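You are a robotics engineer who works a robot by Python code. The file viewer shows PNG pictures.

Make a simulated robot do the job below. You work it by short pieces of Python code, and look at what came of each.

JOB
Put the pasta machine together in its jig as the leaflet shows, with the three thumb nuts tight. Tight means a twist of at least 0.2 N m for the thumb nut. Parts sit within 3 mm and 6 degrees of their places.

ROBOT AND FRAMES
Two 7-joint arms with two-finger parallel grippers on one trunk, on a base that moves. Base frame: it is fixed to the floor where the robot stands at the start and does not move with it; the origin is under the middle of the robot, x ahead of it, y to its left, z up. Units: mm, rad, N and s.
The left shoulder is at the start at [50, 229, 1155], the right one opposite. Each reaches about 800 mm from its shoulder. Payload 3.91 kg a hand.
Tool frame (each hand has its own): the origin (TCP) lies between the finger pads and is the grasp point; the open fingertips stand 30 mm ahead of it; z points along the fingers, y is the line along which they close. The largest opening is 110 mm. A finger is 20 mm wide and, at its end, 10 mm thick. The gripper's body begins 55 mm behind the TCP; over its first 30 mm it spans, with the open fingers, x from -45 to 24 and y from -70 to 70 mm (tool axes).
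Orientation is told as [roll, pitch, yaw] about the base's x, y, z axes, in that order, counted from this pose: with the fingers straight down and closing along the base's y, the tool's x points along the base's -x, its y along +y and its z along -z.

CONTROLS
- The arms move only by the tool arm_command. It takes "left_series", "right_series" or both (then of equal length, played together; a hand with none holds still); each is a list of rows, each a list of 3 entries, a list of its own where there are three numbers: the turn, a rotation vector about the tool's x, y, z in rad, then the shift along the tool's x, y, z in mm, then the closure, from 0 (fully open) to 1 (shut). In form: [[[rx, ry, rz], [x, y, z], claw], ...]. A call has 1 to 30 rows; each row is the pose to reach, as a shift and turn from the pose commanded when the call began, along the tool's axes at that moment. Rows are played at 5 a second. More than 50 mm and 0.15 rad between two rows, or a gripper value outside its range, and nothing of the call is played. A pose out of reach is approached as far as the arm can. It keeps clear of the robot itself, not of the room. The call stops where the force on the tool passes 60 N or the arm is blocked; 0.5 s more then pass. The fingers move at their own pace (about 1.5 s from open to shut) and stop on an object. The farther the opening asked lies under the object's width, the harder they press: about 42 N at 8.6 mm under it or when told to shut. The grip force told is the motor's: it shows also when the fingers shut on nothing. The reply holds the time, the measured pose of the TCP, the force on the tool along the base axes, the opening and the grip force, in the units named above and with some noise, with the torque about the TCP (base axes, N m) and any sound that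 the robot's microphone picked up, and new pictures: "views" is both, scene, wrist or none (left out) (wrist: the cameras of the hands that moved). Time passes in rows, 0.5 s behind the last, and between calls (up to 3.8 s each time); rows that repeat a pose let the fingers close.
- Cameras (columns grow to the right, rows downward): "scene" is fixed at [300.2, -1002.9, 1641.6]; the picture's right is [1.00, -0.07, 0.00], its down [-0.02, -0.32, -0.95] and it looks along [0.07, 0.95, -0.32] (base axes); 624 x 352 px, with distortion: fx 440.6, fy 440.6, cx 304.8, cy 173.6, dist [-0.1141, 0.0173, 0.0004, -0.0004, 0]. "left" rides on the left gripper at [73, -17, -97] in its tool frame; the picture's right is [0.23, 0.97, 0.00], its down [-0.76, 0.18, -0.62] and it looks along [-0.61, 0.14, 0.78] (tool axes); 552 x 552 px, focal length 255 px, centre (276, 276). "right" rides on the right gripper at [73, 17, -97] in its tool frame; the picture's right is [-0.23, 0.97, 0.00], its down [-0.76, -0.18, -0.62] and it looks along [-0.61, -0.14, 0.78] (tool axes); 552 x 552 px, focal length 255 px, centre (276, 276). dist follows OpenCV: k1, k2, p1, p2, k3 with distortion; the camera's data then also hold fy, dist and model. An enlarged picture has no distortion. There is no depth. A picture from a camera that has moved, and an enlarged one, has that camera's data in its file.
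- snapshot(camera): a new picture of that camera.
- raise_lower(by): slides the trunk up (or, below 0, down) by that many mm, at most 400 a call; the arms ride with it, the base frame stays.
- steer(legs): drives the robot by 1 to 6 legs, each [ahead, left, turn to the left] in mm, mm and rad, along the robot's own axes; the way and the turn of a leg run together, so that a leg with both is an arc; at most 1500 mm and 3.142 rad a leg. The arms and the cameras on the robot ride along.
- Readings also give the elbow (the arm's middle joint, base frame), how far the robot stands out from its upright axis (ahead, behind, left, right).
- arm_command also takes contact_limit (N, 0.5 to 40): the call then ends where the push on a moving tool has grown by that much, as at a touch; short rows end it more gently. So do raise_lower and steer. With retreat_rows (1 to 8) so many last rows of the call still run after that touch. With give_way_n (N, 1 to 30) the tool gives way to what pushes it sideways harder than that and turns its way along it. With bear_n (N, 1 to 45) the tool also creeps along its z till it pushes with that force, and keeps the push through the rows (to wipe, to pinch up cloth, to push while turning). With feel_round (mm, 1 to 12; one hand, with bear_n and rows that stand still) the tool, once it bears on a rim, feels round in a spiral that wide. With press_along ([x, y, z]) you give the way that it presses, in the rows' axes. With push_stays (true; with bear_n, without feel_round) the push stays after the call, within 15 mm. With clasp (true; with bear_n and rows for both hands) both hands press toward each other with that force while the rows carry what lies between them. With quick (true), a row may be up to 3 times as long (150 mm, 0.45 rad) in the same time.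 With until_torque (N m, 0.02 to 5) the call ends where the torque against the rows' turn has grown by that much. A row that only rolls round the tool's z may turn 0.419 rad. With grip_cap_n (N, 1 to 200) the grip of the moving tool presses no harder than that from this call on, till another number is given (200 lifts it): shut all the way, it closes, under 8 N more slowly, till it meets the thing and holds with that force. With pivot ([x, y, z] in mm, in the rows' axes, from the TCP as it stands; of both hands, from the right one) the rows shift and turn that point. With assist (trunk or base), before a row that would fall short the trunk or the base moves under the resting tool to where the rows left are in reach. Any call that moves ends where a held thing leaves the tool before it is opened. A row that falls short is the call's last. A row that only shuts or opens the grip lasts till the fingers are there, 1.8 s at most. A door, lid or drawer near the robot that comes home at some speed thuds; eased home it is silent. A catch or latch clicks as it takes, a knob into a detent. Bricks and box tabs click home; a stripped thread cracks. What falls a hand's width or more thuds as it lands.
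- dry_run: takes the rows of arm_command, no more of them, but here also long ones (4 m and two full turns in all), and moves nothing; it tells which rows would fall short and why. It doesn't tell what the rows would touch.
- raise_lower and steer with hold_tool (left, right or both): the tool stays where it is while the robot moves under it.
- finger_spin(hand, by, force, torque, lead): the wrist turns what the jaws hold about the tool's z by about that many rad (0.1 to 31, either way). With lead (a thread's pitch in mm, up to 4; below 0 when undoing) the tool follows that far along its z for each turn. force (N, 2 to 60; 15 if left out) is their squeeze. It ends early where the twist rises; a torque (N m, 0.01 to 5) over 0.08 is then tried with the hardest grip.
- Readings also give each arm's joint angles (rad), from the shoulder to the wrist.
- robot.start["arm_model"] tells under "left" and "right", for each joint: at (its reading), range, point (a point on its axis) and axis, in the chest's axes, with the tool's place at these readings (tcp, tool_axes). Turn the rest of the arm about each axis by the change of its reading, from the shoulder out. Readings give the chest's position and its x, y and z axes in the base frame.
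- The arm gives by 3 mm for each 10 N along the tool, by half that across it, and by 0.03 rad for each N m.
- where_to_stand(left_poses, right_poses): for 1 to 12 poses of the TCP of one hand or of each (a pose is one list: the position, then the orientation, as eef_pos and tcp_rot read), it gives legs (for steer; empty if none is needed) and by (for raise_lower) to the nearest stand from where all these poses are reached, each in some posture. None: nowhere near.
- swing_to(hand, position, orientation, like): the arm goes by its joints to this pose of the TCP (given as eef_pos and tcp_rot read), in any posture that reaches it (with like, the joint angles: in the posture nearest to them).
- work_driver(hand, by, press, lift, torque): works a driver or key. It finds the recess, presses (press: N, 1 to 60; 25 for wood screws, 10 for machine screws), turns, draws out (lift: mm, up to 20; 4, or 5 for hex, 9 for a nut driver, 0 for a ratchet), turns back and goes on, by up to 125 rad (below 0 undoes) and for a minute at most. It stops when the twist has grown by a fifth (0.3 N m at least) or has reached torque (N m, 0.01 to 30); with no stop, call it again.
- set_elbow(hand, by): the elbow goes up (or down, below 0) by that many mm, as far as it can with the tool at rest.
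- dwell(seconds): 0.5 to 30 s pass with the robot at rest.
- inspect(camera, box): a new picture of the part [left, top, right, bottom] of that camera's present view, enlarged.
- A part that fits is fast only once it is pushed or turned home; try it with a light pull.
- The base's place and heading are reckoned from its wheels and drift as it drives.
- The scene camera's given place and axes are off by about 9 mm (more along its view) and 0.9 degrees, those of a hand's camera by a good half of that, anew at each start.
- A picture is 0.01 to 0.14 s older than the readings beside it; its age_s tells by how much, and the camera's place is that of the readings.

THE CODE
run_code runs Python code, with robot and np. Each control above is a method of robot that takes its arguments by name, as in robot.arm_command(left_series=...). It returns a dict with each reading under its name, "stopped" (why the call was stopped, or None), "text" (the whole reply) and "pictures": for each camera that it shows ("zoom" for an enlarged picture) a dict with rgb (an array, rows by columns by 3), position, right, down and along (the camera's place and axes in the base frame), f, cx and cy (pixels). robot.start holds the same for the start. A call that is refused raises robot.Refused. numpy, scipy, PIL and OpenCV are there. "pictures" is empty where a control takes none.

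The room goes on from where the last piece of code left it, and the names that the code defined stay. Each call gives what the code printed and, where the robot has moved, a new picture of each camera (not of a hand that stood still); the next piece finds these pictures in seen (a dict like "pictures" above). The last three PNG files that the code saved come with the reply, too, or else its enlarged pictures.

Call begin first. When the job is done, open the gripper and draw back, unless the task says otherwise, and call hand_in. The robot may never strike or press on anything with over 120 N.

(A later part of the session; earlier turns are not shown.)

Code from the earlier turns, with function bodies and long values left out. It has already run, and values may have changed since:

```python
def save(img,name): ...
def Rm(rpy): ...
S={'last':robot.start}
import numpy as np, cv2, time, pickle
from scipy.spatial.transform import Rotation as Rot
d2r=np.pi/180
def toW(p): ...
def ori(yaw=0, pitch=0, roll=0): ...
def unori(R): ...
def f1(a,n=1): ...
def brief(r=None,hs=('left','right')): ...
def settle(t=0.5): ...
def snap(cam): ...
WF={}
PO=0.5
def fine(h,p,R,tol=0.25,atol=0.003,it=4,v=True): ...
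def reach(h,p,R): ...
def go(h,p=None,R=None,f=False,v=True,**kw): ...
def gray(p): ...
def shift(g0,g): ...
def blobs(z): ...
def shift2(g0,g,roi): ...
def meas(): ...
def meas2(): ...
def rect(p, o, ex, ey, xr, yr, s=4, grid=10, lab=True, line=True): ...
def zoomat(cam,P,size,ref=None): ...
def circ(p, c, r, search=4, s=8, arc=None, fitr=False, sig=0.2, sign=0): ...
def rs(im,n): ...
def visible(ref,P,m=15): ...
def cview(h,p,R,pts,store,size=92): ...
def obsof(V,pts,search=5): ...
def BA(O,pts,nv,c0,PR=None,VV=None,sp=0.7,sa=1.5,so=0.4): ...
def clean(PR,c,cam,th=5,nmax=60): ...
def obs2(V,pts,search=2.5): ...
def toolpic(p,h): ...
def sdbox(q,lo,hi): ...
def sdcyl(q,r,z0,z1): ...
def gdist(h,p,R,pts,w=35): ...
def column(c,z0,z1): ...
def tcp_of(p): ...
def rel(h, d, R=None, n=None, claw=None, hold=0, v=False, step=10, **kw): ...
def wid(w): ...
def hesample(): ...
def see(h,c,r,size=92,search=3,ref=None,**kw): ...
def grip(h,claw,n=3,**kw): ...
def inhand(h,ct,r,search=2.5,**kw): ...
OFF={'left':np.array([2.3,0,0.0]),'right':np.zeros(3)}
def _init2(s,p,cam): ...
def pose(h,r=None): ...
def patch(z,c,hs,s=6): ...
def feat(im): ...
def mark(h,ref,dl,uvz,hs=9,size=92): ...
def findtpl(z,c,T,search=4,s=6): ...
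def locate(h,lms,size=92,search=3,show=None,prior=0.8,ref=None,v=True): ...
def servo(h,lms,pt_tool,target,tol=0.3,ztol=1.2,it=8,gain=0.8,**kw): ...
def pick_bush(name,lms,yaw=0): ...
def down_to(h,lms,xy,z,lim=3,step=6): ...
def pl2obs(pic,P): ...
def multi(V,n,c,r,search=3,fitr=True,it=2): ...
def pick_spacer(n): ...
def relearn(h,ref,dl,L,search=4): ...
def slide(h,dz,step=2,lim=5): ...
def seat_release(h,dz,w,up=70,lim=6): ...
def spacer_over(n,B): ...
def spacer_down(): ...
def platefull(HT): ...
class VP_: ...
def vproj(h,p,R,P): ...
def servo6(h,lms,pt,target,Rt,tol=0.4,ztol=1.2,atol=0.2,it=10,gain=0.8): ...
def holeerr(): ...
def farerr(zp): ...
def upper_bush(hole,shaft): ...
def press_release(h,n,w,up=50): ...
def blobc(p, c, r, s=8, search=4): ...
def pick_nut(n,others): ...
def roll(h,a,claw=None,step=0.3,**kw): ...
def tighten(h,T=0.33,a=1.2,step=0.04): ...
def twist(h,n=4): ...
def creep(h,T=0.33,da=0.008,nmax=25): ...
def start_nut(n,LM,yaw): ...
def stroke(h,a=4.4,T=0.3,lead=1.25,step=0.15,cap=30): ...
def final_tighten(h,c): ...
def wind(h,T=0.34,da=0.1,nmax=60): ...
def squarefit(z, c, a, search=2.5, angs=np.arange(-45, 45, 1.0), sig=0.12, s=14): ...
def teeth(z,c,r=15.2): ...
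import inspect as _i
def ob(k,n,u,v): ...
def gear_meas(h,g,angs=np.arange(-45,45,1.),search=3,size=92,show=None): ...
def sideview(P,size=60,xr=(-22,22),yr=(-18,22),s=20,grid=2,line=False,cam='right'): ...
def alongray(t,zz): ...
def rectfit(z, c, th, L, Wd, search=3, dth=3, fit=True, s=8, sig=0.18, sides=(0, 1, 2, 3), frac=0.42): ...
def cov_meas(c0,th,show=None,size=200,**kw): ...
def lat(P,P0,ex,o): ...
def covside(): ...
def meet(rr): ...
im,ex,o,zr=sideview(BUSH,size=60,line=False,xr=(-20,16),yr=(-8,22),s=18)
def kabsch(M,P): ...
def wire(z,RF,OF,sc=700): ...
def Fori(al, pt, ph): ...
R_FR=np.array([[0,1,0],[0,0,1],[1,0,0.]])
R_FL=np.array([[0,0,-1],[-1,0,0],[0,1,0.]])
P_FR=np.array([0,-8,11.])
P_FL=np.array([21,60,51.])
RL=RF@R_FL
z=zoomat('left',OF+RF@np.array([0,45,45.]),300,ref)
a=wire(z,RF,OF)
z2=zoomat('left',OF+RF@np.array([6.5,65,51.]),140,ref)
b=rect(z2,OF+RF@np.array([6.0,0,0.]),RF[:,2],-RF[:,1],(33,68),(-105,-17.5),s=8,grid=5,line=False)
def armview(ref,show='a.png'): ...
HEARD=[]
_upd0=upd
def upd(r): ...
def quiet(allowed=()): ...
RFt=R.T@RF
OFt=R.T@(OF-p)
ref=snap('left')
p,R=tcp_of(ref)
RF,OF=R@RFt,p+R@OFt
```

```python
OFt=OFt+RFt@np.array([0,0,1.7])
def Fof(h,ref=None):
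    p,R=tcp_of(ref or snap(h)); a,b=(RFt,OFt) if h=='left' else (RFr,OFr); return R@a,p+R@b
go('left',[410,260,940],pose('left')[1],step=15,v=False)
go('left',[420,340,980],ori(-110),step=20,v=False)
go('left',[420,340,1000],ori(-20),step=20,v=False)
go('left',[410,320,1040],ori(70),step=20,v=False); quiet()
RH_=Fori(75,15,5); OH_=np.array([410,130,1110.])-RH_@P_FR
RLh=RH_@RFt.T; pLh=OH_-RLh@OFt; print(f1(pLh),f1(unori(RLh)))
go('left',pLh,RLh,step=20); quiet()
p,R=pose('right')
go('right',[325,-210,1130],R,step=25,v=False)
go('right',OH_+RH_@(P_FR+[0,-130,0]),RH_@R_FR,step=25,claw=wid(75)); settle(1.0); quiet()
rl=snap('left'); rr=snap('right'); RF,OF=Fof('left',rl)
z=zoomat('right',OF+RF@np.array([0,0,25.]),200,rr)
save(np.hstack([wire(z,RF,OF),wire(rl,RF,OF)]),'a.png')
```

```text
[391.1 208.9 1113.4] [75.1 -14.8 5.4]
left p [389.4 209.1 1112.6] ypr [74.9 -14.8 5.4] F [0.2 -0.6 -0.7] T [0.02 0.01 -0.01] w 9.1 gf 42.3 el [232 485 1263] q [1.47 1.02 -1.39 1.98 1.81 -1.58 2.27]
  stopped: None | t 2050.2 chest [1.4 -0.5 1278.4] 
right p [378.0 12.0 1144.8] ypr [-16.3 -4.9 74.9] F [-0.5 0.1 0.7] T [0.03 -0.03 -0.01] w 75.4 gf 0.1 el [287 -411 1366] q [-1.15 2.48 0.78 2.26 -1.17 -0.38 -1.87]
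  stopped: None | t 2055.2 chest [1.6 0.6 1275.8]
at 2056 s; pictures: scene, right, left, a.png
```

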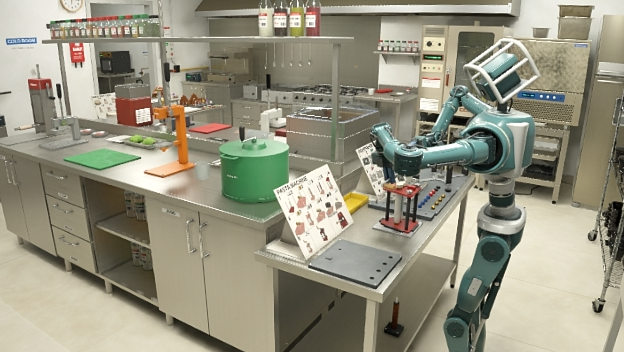

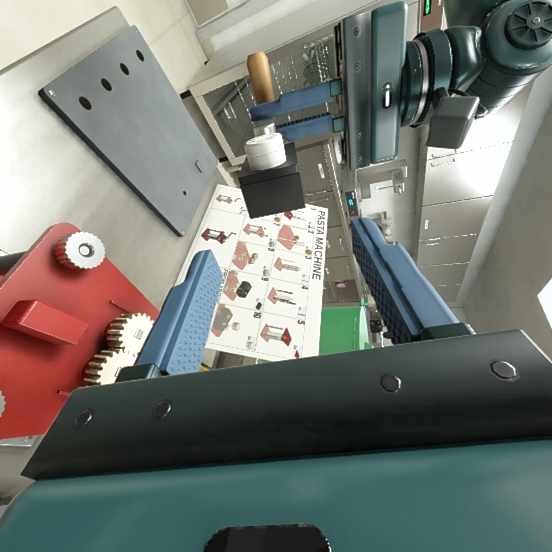

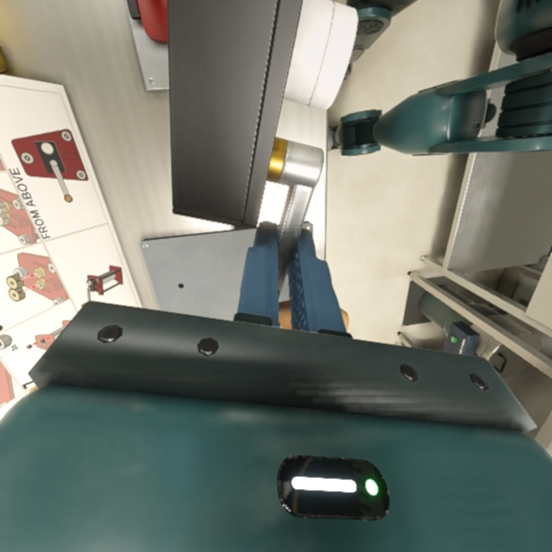

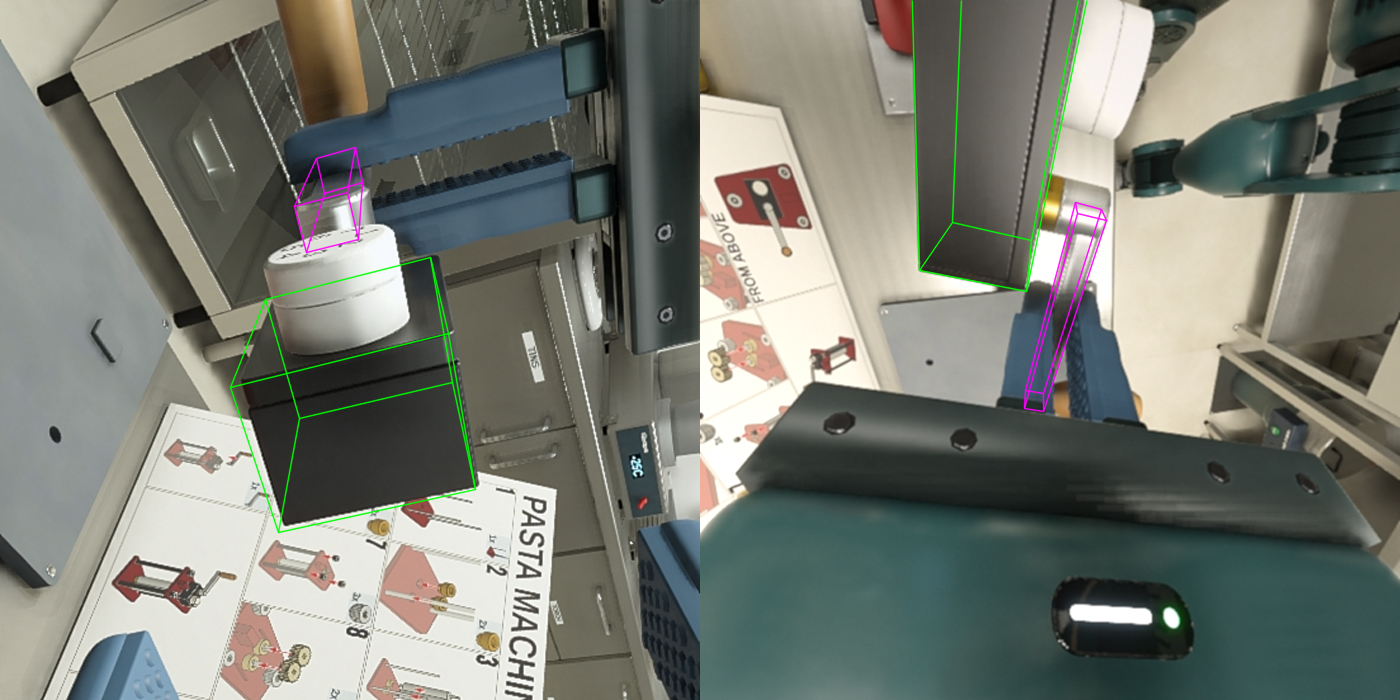

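```python
def boxfit(zs,RF,OF,it=6,rng=(9,6,4,3,2,2),pt=3.0,pr=2.0,skip=None):
    hx,hy,hz=22.9,37.9,33.7
    faces={'x+':([1,0,0],[hx,0,hz/2]),'x-':([-1,0,0],[-hx,0,hz/2]),'y+':([0,1,0],[0,hy,hz/2]),'y-':([0,-1,0],[0,-hy,hz/2]),'z+':([0,0,1],[0,0,hz]),'z-':([0,0,-1],[0,0,0])}
    E=[]
    for sx in (1,-1):
        fx='x+' if sx>0 else 'x-'
        for sy in (1,-1): E.append(([sx*hx,sy*hy,2],[sx*hx,sy*hy,26],fx,'y+' if sy>0 else 'y-'))
        for zz,f in ((0,'z-'),(hz,'z+')): E.append(([sx*hx,-hy+4,zz],[sx*hx,hy-4,zz],fx,f))
    for sy in (1,-1):
        for zz,f in ((0,'z-'),(hz,'z+')): E.append(([-hx+4,sy*hy,zz],[hx-4,sy*hy,zz],'y+' if sy>0 else 'y-',f))
    R0_,O0=RF.copy(),OF.copy(); x=np.zeros(6); C=np.array([0,0,17.])
    def cur(x): 
        R=R0_@Rot.from_rotvec(x[3:]*d2r).as_matrix(); return R,O0+R0_@(x[:3]+C)-R@C
    G=[cv2.GaussianBlur(np.log(z.rgb.astype(np.float32)+15),(0,0),1.0) for z in zs]
    for k in range(it):
        A=[];b=[];dots=[[] for z in zs]; R,O=cur(x)
        for zi,z in enumerate(zs):
            o=R.T@(z.ext()[0]-O); vis={f:np.dot(n,o-np.array(c))>1 for f,(n,c) in faces.items()}
            for a,b_,f1_,f2_ in E:
                if not(vis[f1_] or vis[f2_]): continue
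                a=np.array(a,float);b_=np.array(b_,float)
                for t in np.linspace(0,1,int(np.linalg.norm(b_-a)/2.5)):
                    P=a+(b_-a)*t
                    if skip and skip(P): continue
                    u=z.proj(O+R@P); d=z.proj(O+R@(P+(b_-a)*0.01))-u; d/=np.linalg.norm(d); n=np.array([-d[1],d[0]])
                    if not(12<u[0]<540 and 12<u[1]<540): continue
                    s=np.arange(-rng[k]-1,rng[k]+1.01,.25); Q=(u-PO+s[:,None]*n).astype(np.float32)
                    v=cv2.remap(G[zi],Q[None,:,0],Q[None,:,1],1)[0]; g=np.linalg.norm(v[4:]-v[:-4],axis=1); j=g.argmax()
                    if g[j]<0.06 or j in (0,len(g)-1): continue
                    e=s[j+2]; J=[]
                    for q in range(6):
                        dx=np.zeros(6);dx[q]=.1; R2,O2=cur(x+dx); J.append((z.proj(O2+R2@P)-u)@n/.1)
                    w=1/(1+(e/(rng[k]/2.5))**2); A.append(np.array(J)*w**.5); b.append(e*w**.5); dots[zi].append(u+e*n)
        A=np.array(A);b=np.array(b); Pm=np.diag([1/pt**2]*3+[1/pr**2]*3)*9
        x=x+np.linalg.solve(A.T@A+Pm,A.T@b-Pm@x)
    R,O=cur(x); print('boxfit d',f1(x,2),'n',len(b),'rms px',round(float(np.sqrt((b**2).mean())),2))
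    ims=[]
    for z,dd in zip(zs,dots):
        im=wire(z,R,O)
        for u in dd: cv2.circle(im,tuple(np.round(u*700/552).astype(int)),2,(255,0,0),-1)
        ims.append(im)
    return R,O,np.hstack(ims)
go('right',OF+RF@(P_FR+[0,-65,0]),RF@R_FR,step=10,claw=wid(75),contact_limit=5); settle(1.0); quiet()
rr=snap('right'); RF,OF=Fof('left')
z=zoomat('right',OF+RF@np.array([0,-10,22.]),200,rr)
R2,O2,im=boxfit([z],RF,OF); save(im,'a.png')
p,R=tcp_of(rr); print('right tcp in F',f1(R2.T@(p-O2),2),f1(Rot.from_matrix(R2.T@R@R_FR.T).as_rotvec()/d2r,2))
print(reach('right',O2+R2@P_FR,R2@R_FR))
```

```text
Traceback (most recent call last):
  File "code180", line 43, in <module>
    go('right',OF+RF@(P_FR+[0,-65,0]),RF@R_FR,step=10,claw=wid(75),contact_limit=5); settle(1.0); quiet()
    ~~^^^^^^^^^^^^^^^^^^^^^^^^^^^^^^^^^^^^^^^^^^^^^^^^^^^^^^^^^^^^^^^^^^^^^^^^^^^^^
  File "code24", line 22, in go
    if not ok: raise RuntimeError('not in reach: '+t)
               ^^^^^^^^^^^^^^^^^^^^^^^^^^^^^^^^^^^^^^
RuntimeError: not in reach: right hand would fall short: row 1, 2 (row 1: joint 1, 2 at its end (1 is at the shoulder); short by 15.0 mm and 0.0 rad; another posture of the arm reaches the last pose; with assist the robot looks for a place from which the rows are in reach)
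at 2056 s; pictures: scene
```

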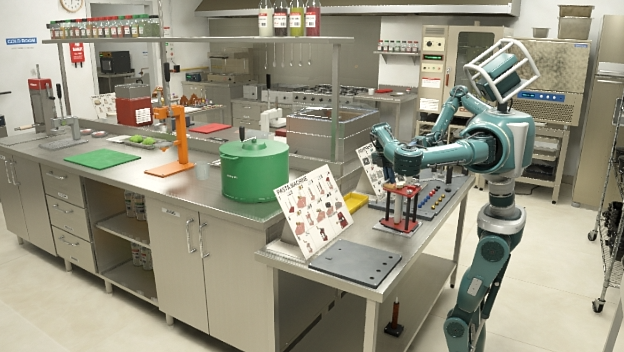

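```python
from scipy.optimize import least_squares
r=robot.dwell(seconds=0.5); print([k for k in r if k not in('text','pictures')]); print(r['text'][:1500])
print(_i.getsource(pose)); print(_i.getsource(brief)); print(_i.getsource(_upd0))
```

```text
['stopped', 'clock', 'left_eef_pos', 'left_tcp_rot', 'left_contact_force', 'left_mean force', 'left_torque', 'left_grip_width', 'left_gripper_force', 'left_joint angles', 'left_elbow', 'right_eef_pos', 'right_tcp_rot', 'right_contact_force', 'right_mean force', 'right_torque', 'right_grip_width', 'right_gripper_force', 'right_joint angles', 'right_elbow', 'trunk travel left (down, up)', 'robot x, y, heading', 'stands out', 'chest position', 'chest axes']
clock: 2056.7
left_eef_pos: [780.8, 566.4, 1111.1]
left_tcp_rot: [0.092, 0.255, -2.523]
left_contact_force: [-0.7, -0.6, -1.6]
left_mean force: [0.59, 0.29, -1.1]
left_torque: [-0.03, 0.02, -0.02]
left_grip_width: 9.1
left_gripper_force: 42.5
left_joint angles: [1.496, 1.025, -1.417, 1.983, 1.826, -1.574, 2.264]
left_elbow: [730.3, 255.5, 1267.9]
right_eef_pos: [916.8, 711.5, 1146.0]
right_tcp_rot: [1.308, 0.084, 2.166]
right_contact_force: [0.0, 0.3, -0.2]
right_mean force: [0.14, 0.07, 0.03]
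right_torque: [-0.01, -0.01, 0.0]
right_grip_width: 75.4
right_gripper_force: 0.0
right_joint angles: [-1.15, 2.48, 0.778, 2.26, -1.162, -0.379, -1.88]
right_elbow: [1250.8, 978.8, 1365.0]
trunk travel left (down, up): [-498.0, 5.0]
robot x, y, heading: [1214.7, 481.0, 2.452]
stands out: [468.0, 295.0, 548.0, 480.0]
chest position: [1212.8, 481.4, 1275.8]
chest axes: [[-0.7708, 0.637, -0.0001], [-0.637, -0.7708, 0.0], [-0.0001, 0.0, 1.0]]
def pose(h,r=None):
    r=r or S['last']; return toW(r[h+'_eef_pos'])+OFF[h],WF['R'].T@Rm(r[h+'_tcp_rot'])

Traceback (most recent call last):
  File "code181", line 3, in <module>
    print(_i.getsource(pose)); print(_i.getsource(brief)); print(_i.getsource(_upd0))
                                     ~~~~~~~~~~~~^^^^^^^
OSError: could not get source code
at 2057 s; pictures: scene
```

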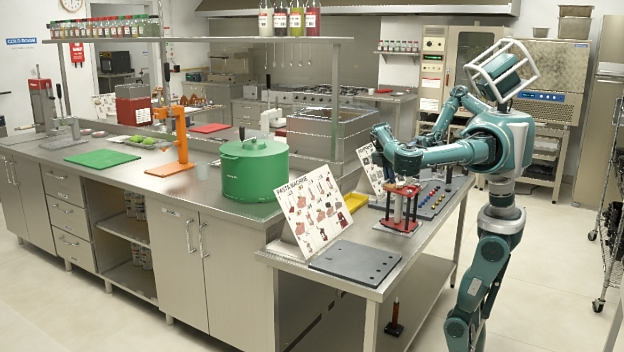

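```python
CH=np.array([1.6,0.6,1276.])
def fk(h,q):
    am=robot.start['arm_model'][h]; R=np.eye(3); t=np.zeros(3); pts=[]
    for i in range(7):
        a=np.array(am['axis'][i]); a=a/np.linalg.norm(a); P=np.array(am['point'][i]); pts.append(CH+R@P+t)
        Ri=Rot.from_rotvec(a*(q[i]-am['at'][i])).as_matrix(); t=t+R@(P-Ri@P); R=R@Ri
    return CH+R@np.array(am['tcp'])+t,R@np.array(am['tool_axes']).T,pts
def qnow(h): return np.array(S['last'][h+'_joint angles'])
for h in ('left','right'):
    p,R,pts=fk(h,qnow(h)); p2,R2=pose(h); print(h,f1(p-p2),round(np.degrees(Rot.from_matrix(R.T@R2).magnitude()),2),f1(pts[3]))
def iks(h,p,R,n=40,seed=0):
    rg=np.array(robot.start['arm_model'][h]['range']); rs_=np.random.RandomState(seed); out=[]
    for k in range(n):
        q0=rg[:,0]+(rg[:,1]-rg[:,0])*rs_.uniform(.1,.9,7)
        def f(q):
            a,b,_=fk(h,q); return np.r_[(a-p),Rot.from_matrix(b@R.T).as_rotvec()*300]
        s=least_squares(f,q0,bounds=(rg[:,0],rg[:,1]),max_nfev=60)
        if s.cost<0.5: out.append((np.min(np.minimum(s.x-rg[:,0],rg[:,1]-s.x)),s.x))
    return sorted(out,key=lambda t:-t[0])
RF,OF=Fof('left')
for nm,p,R in [('hand-over',OF+RF@P_FR,RF@R_FR)]:
    print(nm)
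    for mg,q in iks('right',p,R,50)[:16]: print(round(mg,2),f1(q,2),'elbow',f1(fk('right',q)[2][3],0),'wrist',f1(fk('right',q)[2][5],0))
```

```text
left [-2.4 0.2 1.0] 0.1 [229.1 484.3 1265.8]
right [0.6 0.7 -1.2] 0.14 [288.6 -407.7 1366.3]
hand-over
0.57 [0.53 0.19 -0.84 1.94 0.93 -0.82 1.37] elbow [220 -273 1019] wrist [360 -46 1156]
0.57 [0.56 0.22 -0.87 1.94 -2.21 0.80 -1.74] elbow [225 -280 1024] wrist [360 -46 1157]
0.57 [1.02 0.43 -1.37 1.94 0.78 -0.41 1.97] elbow [300 -339 1126] wrist [360 -46 1156]
0.57 [1.00 0.43 -1.36 1.94 0.79 -0.42 1.95] elbow [299 -338 1123] wrist [360 -46 1156]
0.57 [0.97 0.42 -1.32 1.94 0.82 -0.44 1.90] elbow [294 -336 1115] wrist [360 -46 1156]
0.57 [1.13 0.44 -1.49 1.94 0.64 -0.34 2.19] elbow [313 -343 1153] wrist [360 -46 1156]
0.57 [0.92 0.40 -1.26 1.94 0.85 -0.48 1.82] elbow [287 -333 1103] wrist [360 -46 1156]
0.57 [1.14 0.44 -1.51 1.94 0.62 -0.33 2.23] elbow [315 -343 1157] wrist [360 -46 1156]
0.57 [0.85 0.38 -1.19 1.94 0.89 -0.54 1.72] elbow [277 -326 1086] wrist [360 -46 1156]
0.57 [0.77 0.35 -1.10 1.94 0.91 -0.60 1.63] elbow [264 -317 1068] wrist [360 -46 1156]
0.57 [0.73 0.33 -1.06 1.94 0.92 -0.63 1.59] elbow [259 -312 1060] wrist [360 -46 1156]
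0.56 [0.50 0.16 -0.80 1.94 0.93 -0.86 1.33] elbow [212 -264 1012] wrist [361 -46 1156]
0.55 [0.95 0.41 -1.30 1.94 -2.31 0.46 -1.28] elbow [291 -335 1110] wrist [360 -46 1157]
0.53 [1.62 0.35 -2.03 1.94 -0.60 -0.33 -2.47] elbow [349 -319 1283] wrist [360 -46 1156]
0.48 [0.42 0.08 -0.71 1.94 0.90 -0.96 1.24] elbow [192 -240 999] wrist [360 -46 1156]
0.4 [0.36 0.00 -0.64 1.94 -2.26 1.03 -1.98] elbow [176 -217 992] wrist [361 -46 1156]
at 2057 s; pictures: none, as the robot has not moved
```

```python
def ik(h,p,R,q0):
    rg=np.array(robot.start['arm_model'][h]['range']); q0=np.array(q0,float)
    def f(q):
        a,b,_=fk(h,q); return np.r_[(a-p),Rot.from_matrix(b@R.T).as_rotvec()*300,(q-q0)*1.0]
    s=least_squares(f,np.clip(q0,rg[:,0]+.01,rg[:,1]-.01),bounds=(rg[:,0],rg[:,1])); return s.x,np.linalg.norm(s.fun[:6])
p,R=pose('right')
print(reach('right',[370,-200,1160],R)); 
go('right',[370,-200,1160],R,step=25)
QG=[0.95,0.41,-1.30,1.94,-2.31,0.46,-1.28]
q0=qnow('right')
for pt in ([400,-100,1200],[400,-200,1200],[430,-150,1250]):
    q1,e=ik('right',np.array(pt,float),RF@R_FR,QG); print(pt,f1(q1,2),round(e,2))
    for t in np.linspace(0,1,9):
        a,b,pts=fk('right',q0+(q1-q0)*t); print('   tcp',f1(a,0),'elbow',f1(pts[3],0),'wrist',f1(pts[5],0))
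```

```text
(True, 'every row is in reach')
right p [372.0 -202.6 1160.7] ypr [-16.2 -4.9 74.9] F [-0.3 -0.1 -0.4] T [0.03 -0.02 0.01] w 75.4 gf 0.0 el [150 -473 1434] q [-0.46 2.22 -0.16 2.18 -2.36 -0.83 -0.89]
  stopped: None | t 2059.1 chest [2.3 0.3 1277.5] 
[400, -100, 1200] [0.59 1.01 -0.53 2.23 -1.28 0.75 -2.04] 0.02
   tcp [371 -202 1158] elbow [152 -477 1434] wrist [324 -379 1207]
   tcp [411 -231 1171] elbow [117 -502 1407] wrist [316 -391 1212]
   tcp [438 -258 1176] elbow [91 -521 1372] wrist [311 -395 1212]
   tcp [455 -273 1175] elbow [74 -533 1330] wrist [311 -392 1210]
   tcp [463 -270 1168] elbow [70 -538 1285] wrist [315 -382 1208]
   tcp [465 -247 1163] elbow [78 -536 1240] wrist [323 -364 1210]
   tcp [456 -205 1165] elbow [97 -526 1200] wrist [333 -340 1216]
   tcp [436 -153 1178] elbow [126 -509 1166] wrist [343 -311 1229]
   tcp [400 -100 1200] elbow [163 -486 1142] wrist [351 -277 1249]
[400, -200, 1200] [0.24 0.75 0.15 2.11 -1.23 1.31 -2.18] 0.02
   tcp [371 -202 1158] elbow [152 -477 1434] wrist [324 -379 1207]
   tcp [424 -228 1171] elbow [120 -506 1397] wrist [325 -384 1213]
   tcp [461 -260 1180] elbow [95 -526 1352] wrist [326 -389 1219]
   tcp [481 -286 1181] elbow [77 -537 1302] wrist [328 -391 1224]
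   tcp [486 -297 1175] elbow [69 -537 1248] wrist [331 -392 1229]
   tcp [481 -289 1168] elbow [70 -528 1194] wrist [335 -391 1234]
   tcp [464 -264 1169] elbow [80 -508 1144] wrist [339 -389 1239]
   tcp [437 -231 1180] elbow [99 -479 1099] wrist [345 -384 1244]
   tcp [400 -200 1200] elbow [124 -442 1063] wrist [351 -377 1249]
[430, -150, 1250] [0.61 0.91 -0.26 2.07 -1.19 1.05 -2.05] 0.01
   tcp [371 -202 1158] elbow [152 -477 1434] wrist [324 -379 1207]
   tcp [424 -235 1177] elbow [116 -504 1405] wrist [323 -391 1218]
   tcp [460 -271 1191] elbow [89 -523 1366] wrist [324 -399 1226]
   tcp [482 -296 1197] elbow [74 -535 1321] wrist [328 -401 1232]
   tcp [493 -302 1195] elbow [72 -538 1272] wrist [335 -397 1238]
   tcp [496 -285 1195] elbow [82 -533 1226] wrist [345 -388 1246]
   tcp [488 -247 1202] elbow [105 -520 1184] wrist [357 -373 1257]
   tcp [467 -198 1221] elbow [139 -499 1151] wrist [370 -353 1275]
   tcp [430 -150 1250] elbow [179 -470 1129] wrist [381 -327 1299]
at 2059 s; pictures: scene, right
```

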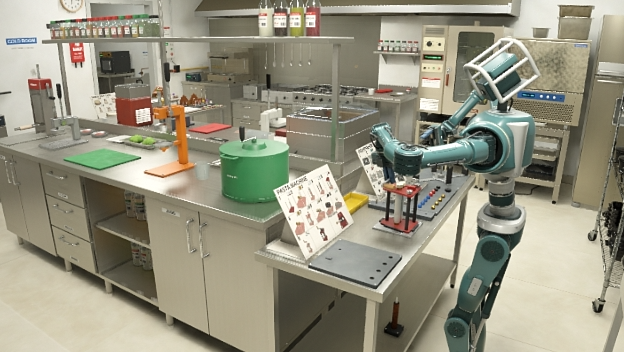

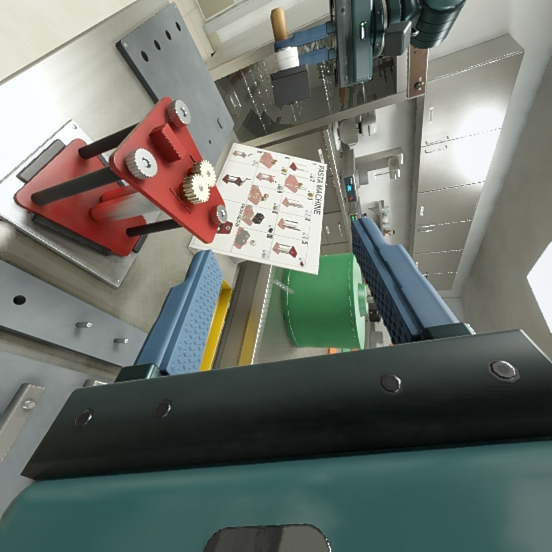

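```python
def toB(h,p,R):
    pb=WF['R']@(np.array(p,float)-OFF[h]-toW(np.zeros(3))); Rb=WF['R']@R
    rpy=Rot.from_matrix(Rb@Rm([0,0,0]).T).as_euler('xyz'); assert np.allclose(Rm(rpy),Rb,atol=1e-5); assert np.allclose(toW(pb)+OFF[h],p,atol=1e-3)
    return [float(v) for v in pb],[float(v) for v in rpy]
pt=np.array([400,-100,1200.]); q1,e=ik('right',pt,RF@R_FR,QG)
pb,rpy=toB('right',pt,RF@R_FR)
r=upd(robot.swing_to(hand='right',position=pb,orientation=rpy,like=[float(v) for v in q1])); brief(r,['right']); quiet()
RF,OF=Fof('left')
for d in (-130,-65,0): print(d,reach('right',OF+RF@(P_FR+[0,d,0]),RF@R_FR))
go('right',OF+RF@(P_FR+[0,-130,0]),RF@R_FR,step=20,claw=wid(75))
go('right',OF+RF@(P_FR+[0,-65,0]),RF@R_FR,step=10,claw=wid(75),contact_limit=5); settle(1.0); quiet()
rr=snap('right'); RF,OF=Fof('left')
z=zoomat('right',OF+RF@np.array([0,-10,22.]),200,rr)
R2,O2,im=boxfit([z],RF,OF); save(im,'a.png')
p,R=tcp_of(rr); print('right tcp in F',f1(R2.T@(p-O2),2),f1(Rot.from_matrix(R2.T@R@R_FR.T).as_rotvec()/d2r,2))
print(reach('right',O2+R2@P_FR,R2@R_FR))
```

```text
right p [400.0 -99.5 1199.4] ypr [-16.4 -4.8 75.2] F [-0.5 -0.4 0.0] T [0.03 -0.03 0.00] w 75.4 gf 0.1 el [168 -510 1216] q [0.98 1.19 -1.02 2.22 -1.00 0.51 -2.24]
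  stopped: None | t 2062.5 chest [2.3 1.0 1278.7] 
-130 (True, 'every row is in reach')
-65 (True, 'every row is in reach')
0 (True, 'every row is in reach')
right p [378.5 11.7 1141.1] ypr [-16.9 -4.9 75.3] F [-0.8 0.5 -1.2] T [-0.01 -0.01 -0.03] w 75.4 gf 0.1 el [237 -452 1170] q [1.02 0.87 -1.30 2.26 -2.02 0.35 -1.40]
  stopped: None | t 2064.4 chest [1.6 0.6 1276.1] 
right p [389.1 68.9 1124.7] ypr [-16.3 -4.7 74.9] F [-0.3 -1.0 -0.3] T [-0.03 0.03 0.00] w 75.4 gf 0.2 el [266 -397 1130] q [0.95 0.63 -1.26 2.14 -2.21 0.45 -1.32]
  stopped: None | t 2067.4 chest [1.5 0.5 1276.0] 
boxfit d [0.92 2.45 0.55 0.20 0.24 -0.79] n 104 rms px 0.33
right tcp in F [-0.47 -77.95 14.78] [0.09 -0.50 0.90]
(True, 'every row is in reach')
at 2068 s; pictures: scene, right, a.png
```

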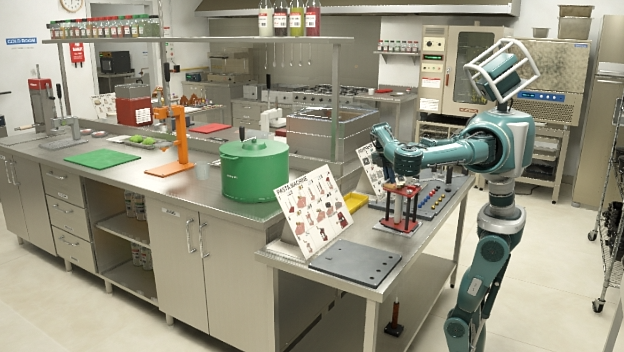

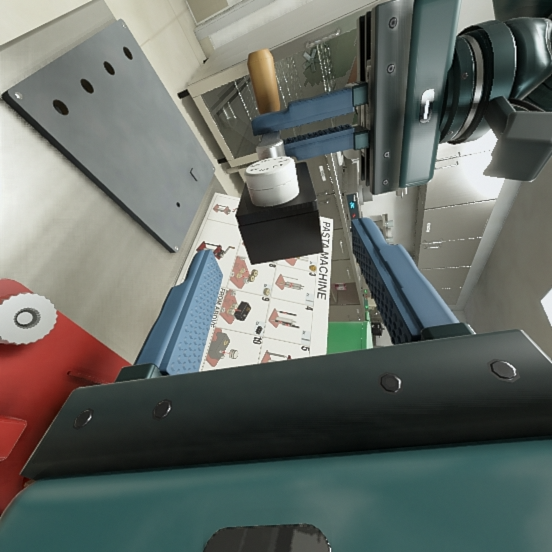

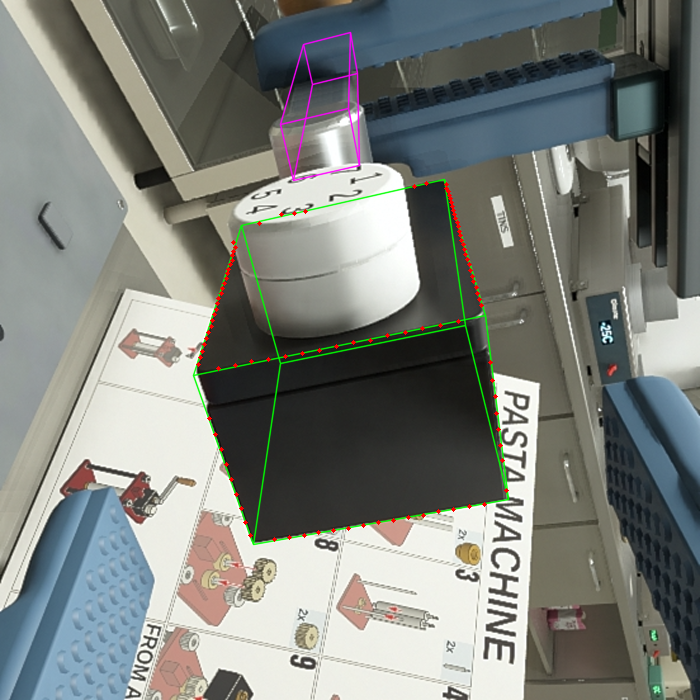

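```python
P_FR=np.array([0,-8,9.])
def rfit(R2,O2,show='a.png',size=220):
    rr=snap('right'); z=zoomat('right',O2+R2@np.array([0,-5,25.]),size,rr)
    R2,O2,im=boxfit([z],R2,O2,rng=(8,6,4,3,2,2)); save(im,show); p,R=tcp_of(rr)
    print('right tcp in F',f1(R2.T@(p-O2),2),f1(Rot.from_matrix(R2.T@R@R_FR.T).as_rotvec()/d2r,2)); return R2,O2,p,R
r=rel('right',O2+R2@(P_FR+[0,-35,0])-p,R=R2@R_FR@R.T,step=5,contact_limit=4,v=True); settle(.6); quiet()
R2,O2,p,R=rfit(R2,O2)
r=rel('right',O2+R2@P_FR-p,R=R2@R_FR@R.T,step=5,contact_limit=4,v=True); settle(.6); quiet()
R2,O2,p,R=rfit(R2,O2)
```

```text
right p [403.7 100.8 1116.2] ypr [-16.4 -5.1 75.8] F [-0.3 -0.8 -0.7] T [0.03 -0.02 0.00] w 75.4 gf 0.0 el [281 -367 1119] q [0.94 0.52 -1.27 2.02 -2.24 0.44 -1.32]
  stopped: None | t 2070.4 chest [1.6 0.7 1276.0] 
boxfit d [0.79 -1.26 0.61 -0.16 -0.79 0.20] n 56 rms px 0.46
right tcp in F [-0.18 -42.78 6.32] [0.14 0.86 -0.02]
right p [411.5 134.1 1106.8] ypr [-16.6 -4.4 75.7] F [0.2 -0.5 0.1] T [0.03 -0.00 0.01] w 75.4 gf 0.1 el [289 -332 1104] q [0.92 0.40 -1.28 1.93 -2.30 0.46 -1.32]
  stopped: None | t 2072.9 chest [1.6 0.6 1276.0] 
boxfit d [-1.18 0.45 -1.13 0.75 1.30 -0.10] n 99 rms px 0.39
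right tcp in F [-0.19 -6.97 10.62] [-0.61 -1.07 -0.01]
at 2073 s; pictures: scene, right, a.png
```

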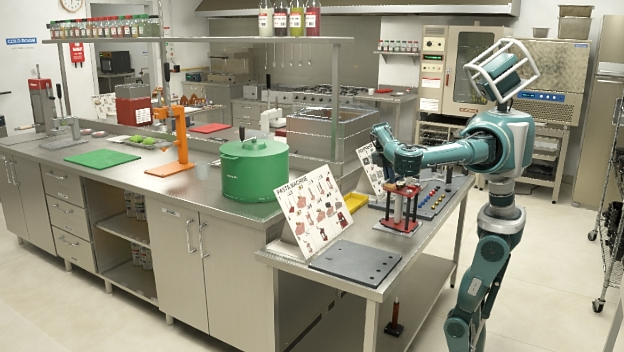

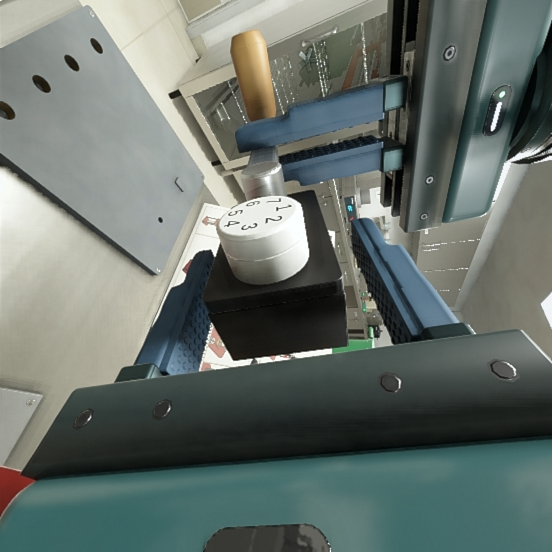

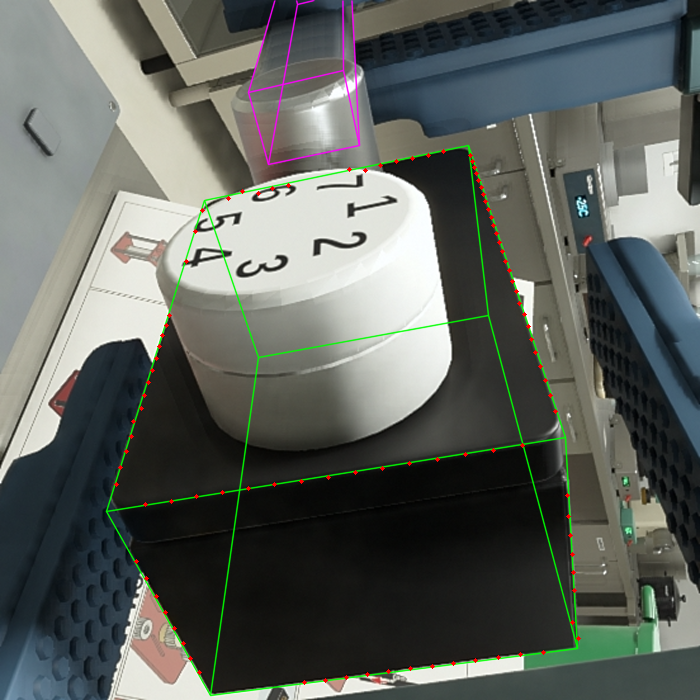

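```python
r=rel('right',R2@np.array([0.1,-0.5,-1.4]),R=Rot.from_rotvec(R2@np.array([0.4,0.75,0])*d2r).as_matrix(),n=3,hold=1,claw=wid(56)); settle(.8)
R2,O2,p,R=rfit(R2,O2)
r=grip('right',1.0,n=12,grip_cap_n=7); brief(r,['left']); quiet()
r=grip('right',1.0,n=8,grip_cap_n=42); brief(r,['left']); quiet()
R2,O2,p,R=rfit(R2,O2)
```

```text
boxfit d [0.62 -1.11 -0.37 0.13 -0.49 0.16] n 83 rms px 0.55
right tcp in F [0.69 -7.49 8.35] [-0.59 0.05 -0.07]
right p [411.0 133.3 1108.6] ypr [-16.5 -5.2 75.7] F [0.0 -0.3 0.1] T [0.00 0.00 -0.01] w 45.9 gf 5.9 el [289 -334 1108] q [0.93 0.40 -1.28 1.93 -2.28 0.45 -1.32]
  stopped: None | t 2078.5 chest [1.5 0.5 1276.0] 
left p [392.4 210.0 1111.5] ypr [74.8 -14.8 5.3] F [0.2 0.4 -0.1] T [-0.05 -0.03 0.03] w 9.1 gf 42.2 el [230 486 1265] q [1.49 1.03 -1.41 1.98 1.82 -1.58 2.26]
  stopped: None | t 2078.5 chest [1.5 0.5 1276.0] 
right p [411.0 133.3 1109.2] ypr [-16.6 -4.9 75.5] F [-0.1 0.0 0.1] T [-0.08 -0.03 0.01] w 45.3 gf 39.9 el [291 -330 1108] q [0.93 0.40 -1.28 1.93 -2.28 0.46 -1.32]
  stopped: None | t 2080.2 chest [1.5 0.5 1276.0] 
left p [392.5 210.1 1111.8] ypr [74.8 -14.9 5.2] F [0.2 0.4 0.8] T [-0.10 -0.03 0.01] w 9.1 gf 41.6 el [230 486 1265] q [1.49 1.03 -1.41 1.98 1.83 -1.57 2.26]
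  stopped: None | t 2080.2 chest [1.5 0.5 1276.0] 
boxfit d [0.51 0.90 -0.18 -0.07 0.67 0.39] n 97 rms px 0.49
right tcp in F [-0.39 -7.92 9.22] [-0.49 -0.69 -0.26]
at 2080 s; pictures: scene, right, a.png
```

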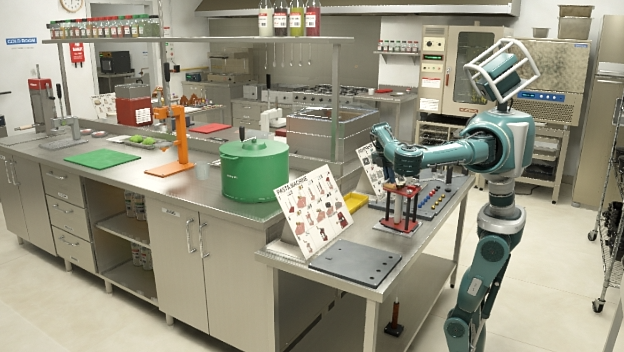

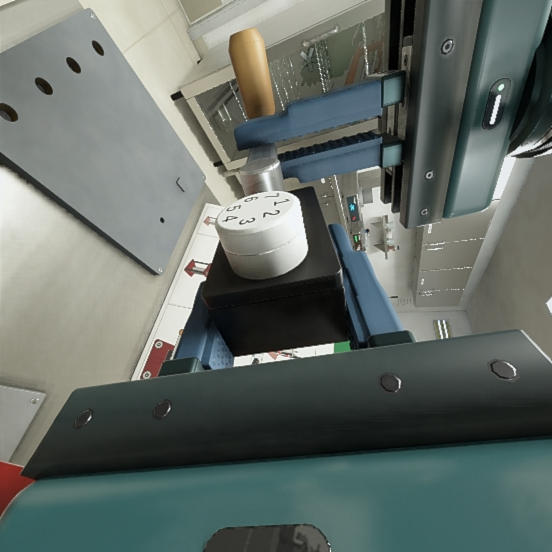

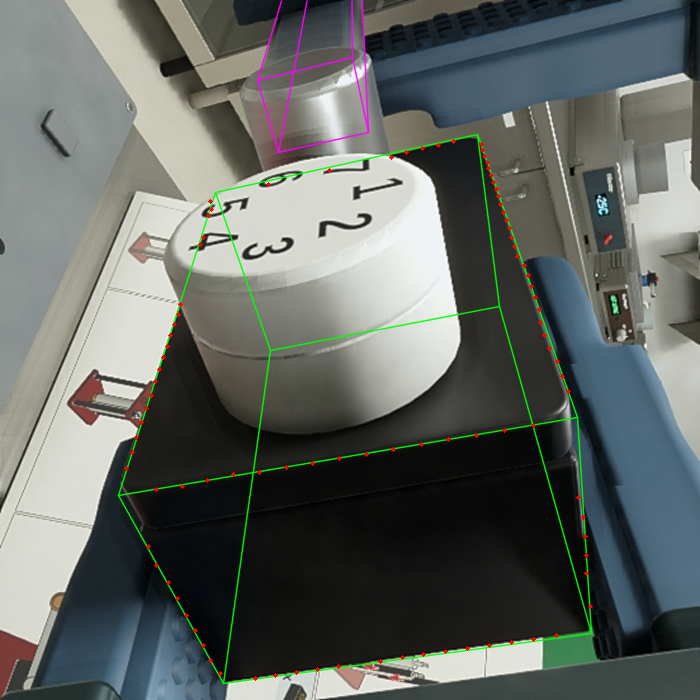

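```python
RFr=R.T@R2; OFr=R.T@(O2-p)
r=grip('left',wid(28),n=4); brief(r,['right']); quiet()
r=rel('left',R2@np.array([70,10,0]),step=6,contact_limit=5,v=True); quiet()
go('left',[400,360,1150],ori(30),step=30,v=False)
go('left',[420,370,1150],ori(-100),step=30,v=False); quiet()
RW=Fori(78,12,90); OW=np.array([420,150,1088.])-RW@P_FR
Rr=RW@RFr.T; pr=OW-Rr@OFr
go('right',pr,Rr,step=15); settle(1.0); quiet()
R2,O2=Fof('right'); R2,O2,p,R=rfit(R2,O2)
```

```text
left p [392.2 209.3 1111.1] ypr [74.8 -14.9 5.2] F [0.0 0.1 0.1] T [-0.01 0.01 -0.02] w 27.6 gf 0.0 el [231 484 1266] q [1.49 1.03 -1.41 1.98 1.82 -1.57 2.26]
  stopped: None | t 2081.6 chest [1.5 0.5 1276.0] 
right p [411.0 133.3 1109.4] ypr [-16.6 -4.9 75.5] F [-0.1 -0.1 0.2] T [-0.05 -0.04 0.00] w 45.3 gf 40.4 el [291 -330 1108] q [0.93 0.40 -1.28 1.93 -2.28 0.46 -1.32]
  stopped: None | t 2081.6 chest [1.5 0.5 1276.0] 
left p [406.2 234.5 1178.2] ypr [74.7 -14.9 5.2] F [-0.3 0.5 -0.7] T [0.01 0.03 0.00] w 27.6 gf 0.0 el [228 485 1288] q [1.59 1.03 -1.33 1.88 1.94 -1.74 2.22]
  stopped: None | t 2084.8 chest [1.5 0.5 1276.0] 
right p [419.7 148.2 1088.0] ypr [-99.9 -77.9 2.4] F [-1.0 0.2 -1.4] T [-0.09 -0.01 -0.04] w 45.3 gf 40.2 el [238 -285 1042] q [0.62 0.23 -0.98 1.79 -2.01 0.61 -0.44]
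  stopped: None | t 2094.1 chest [2.6 0.0 1282.6] 
boxfit d [0.10 -0.09 0.29 -0.09 -0.44 -0.21] n 93 rms px 0.42
right tcp in F [-0.52 -7.82 8.92] [-0.40 -0.25 -0.05]
at 2095 s; pictures: scene, right, left, a.png
```

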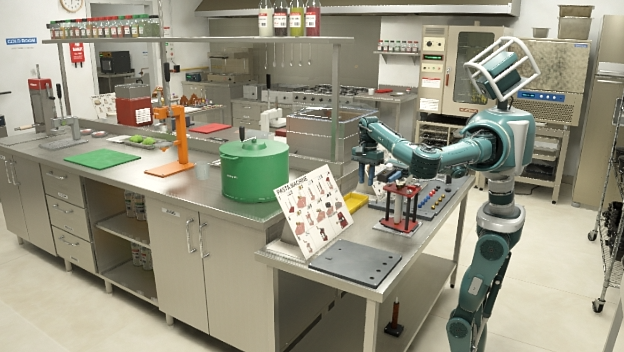

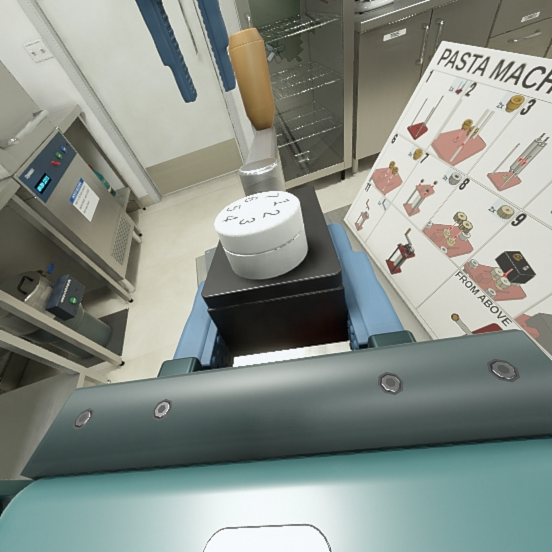

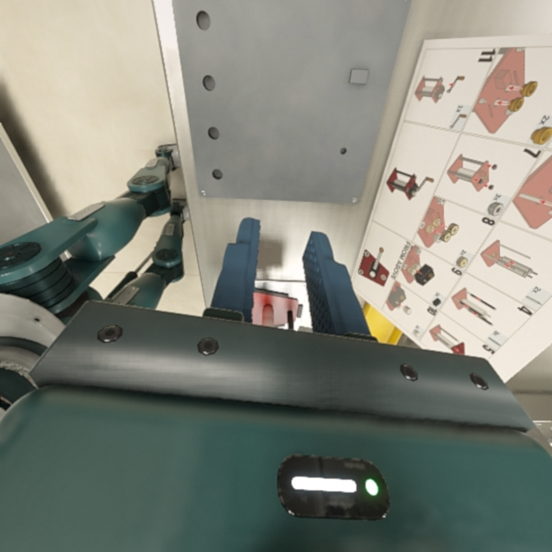

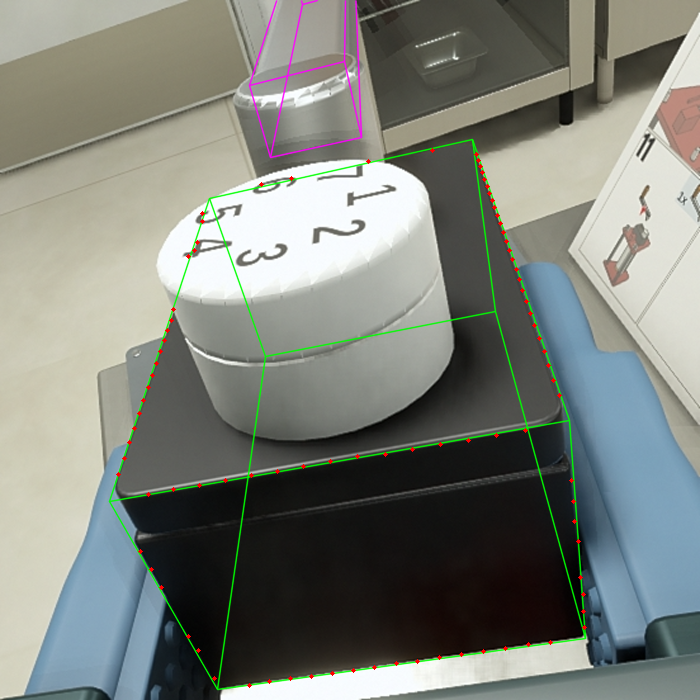

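```python
RFr=R.T@R2; OFr=R.T@(O2-p)
R_FT=np.array([[0,1,0],[1,0,0],[0,0,-1.]])   # left tool in F, top-down, camera on the crank side
RW,OW=R2,O2; RLt=RW@R_FT; print(f1(unori(RLt)),f1(OW+RW@np.array([0,15,150.])))
go('left',[440,340,1235],RLt,step=25,claw=wid(34),v=False)
go('left',OW+RW@np.array([0,15,160.]),RLt,step=20,v=False)
go('left',OW+RW@np.array([0,15,115.]),RLt,step=10,contact_limit=5); settle(1.0); quiet()
def lfit(R2,O2,show='a.png',size=260,it=6):
    rl=snap('left'); z=zoomat('left',O2+R2@np.array([0,0,30.]),size,rl)
    R2,O2,im=boxfit([z],R2,O2,rng=(10,7,4,3,2,2),pr=0.7); save(im,show); p,R=tcp_of(rl)
    print('left tcp in F',f1(R2.T@(p-O2),2),f1(Rot.from_matrix(R2.T@R@R_FT.T).as_rotvec()/d2r,2)); return R2,O2,p,R
R3,O3,p,R=lfit(*Fof('right'))
```

```text
[-102.2 11.7 0.5] [431.6 199.6 1223.6]
left p [429.2 193.9 1188.0] ypr [-102.3 11.8 0.6] F [0.1 -0.8 -0.2] T [-0.04 0.00 0.01] w 33.7 gf 0.0 el [261 463 1290] q [1.57 0.91 -1.28 1.88 1.80 -1.70 -0.77]
  stopped: None | t 2100.5 chest [1.9 -0.8 1283.4] 
boxfit d [-0.77 -2.29 0.76 -0.30 -0.06 0.03] n 80 rms px 0.54
left tcp in F [-1.44 17.71 114.54] [0.15 -0.11 -0.23]
at 2102 s; pictures: scene, left, a.png
```

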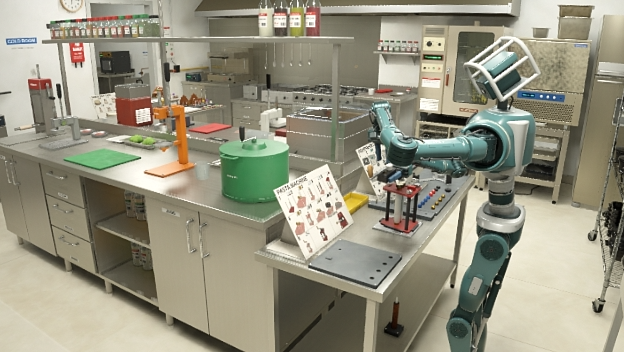

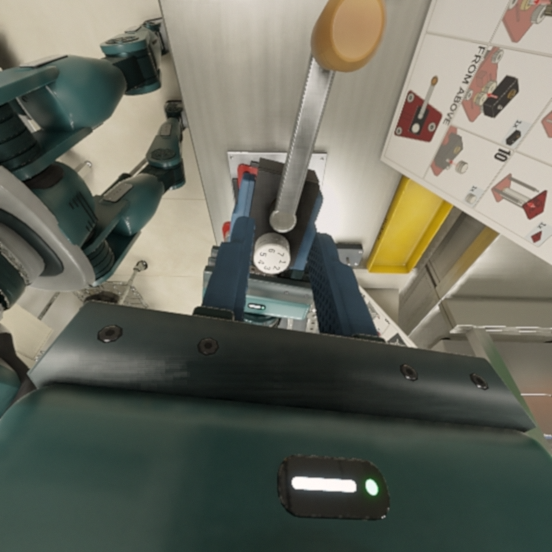

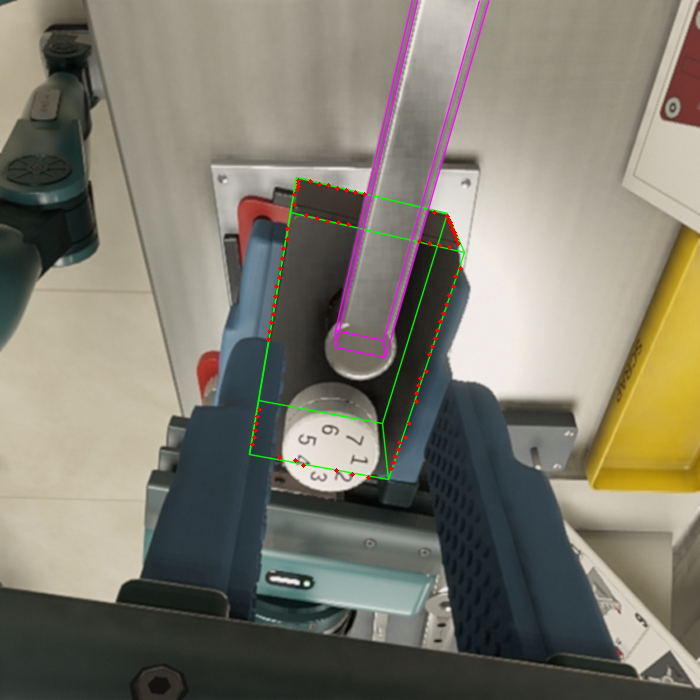

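```python
def circF(z,Rf,Of,cF,r,search=3,fitr=False):
    # circle in a plane of constant z_F, via a proxy picture in F coordinates
    class Pz:
        rgb=z.rgb
        def proj(self,P): return z.proj(np.asarray(P)@Rf.T+Of)
    return circ(Pz(),cF,r,search=search,fitr=fitr)
def lcirc(R3,O3,cF,r,show='a.png',size=92,**kw):
    rl=snap('left'); z=zoomat('left',O3+R3@np.array(cF,float),size,rl); c,rr,v,ov=circF(z,R3,O3,cF,r,**kw); p,R=tcp_of(rl)
    t=R3.T@(p-O3); print('circle',f1(c,2),round(rr,2),'tcp-circle in F',f1(t-c,2),f1(Rot.from_matrix(R3.T@R@R_FT.T).as_rotvec()/d2r,2))
    rr_=zoomat('right',O3+R3@np.array(cF,float),150)
    save(np.hstack([z.rgb,rs(ov,552),rr_.rgb]),show); return t-c
d=lcirc(R3,O3,[0,15,55.5],8.5)
r=rel('left',R3@(np.array([0.3,0,35])-d),step=5,contact_limit=4,v=True); settle(.6); quiet()
d=lcirc(R3,O3,[0,15,55.5],8.5)
r=rel('left',R3@((np.array([0.3,0,17.5])-d)*[.8,.8,1]),step=4,contact_limit=4,v=True); settle(.6); quiet()
d=lcirc(R3,O3,[0,15,55.5],8.5)
```

```text
circle [0.12 15.28 55.50] 8.5 tcp-circle in F [-1.56 2.43 59.04] [0.15 -0.11 -0.23]
left p [428.8 185.7 1166.0] ypr [-102.3 11.9 0.7] F [-0.3 0.3 -0.4] T [-0.05 -0.02 -0.02] w 33.7 gf 0.0 el [260 463 1282] q [1.53 0.90 -1.29 1.91 1.76 -1.65 -0.75]
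  stopped: None | t 2103.0 chest [2.2 -0.8 1283.2] 
circle [0.80 15.28 55.50] 8.5 tcp-circle in F [-0.96 -0.83 34.93] [0.25 -0.06 -0.20]
left p [429.3 182.4 1149.9] ypr [-102.3 11.9 0.7] F [-0.3 0.1 -0.7] T [-0.02 0.02 0.00] w 33.7 gf 0.1 el [265 459 1274] q [1.50 0.90 -1.31 1.91 1.73 -1.62 -0.75]
  stopped: None | t 2105.0 chest [2.3 -0.7 1283.2] 
circle [0.88 15.00 55.50] 8.5 tcp-circle in F [1.00 -0.09 19.18] [0.13 -0.15 -0.15]
at 2106 s; pictures: scene, left, a.png
```

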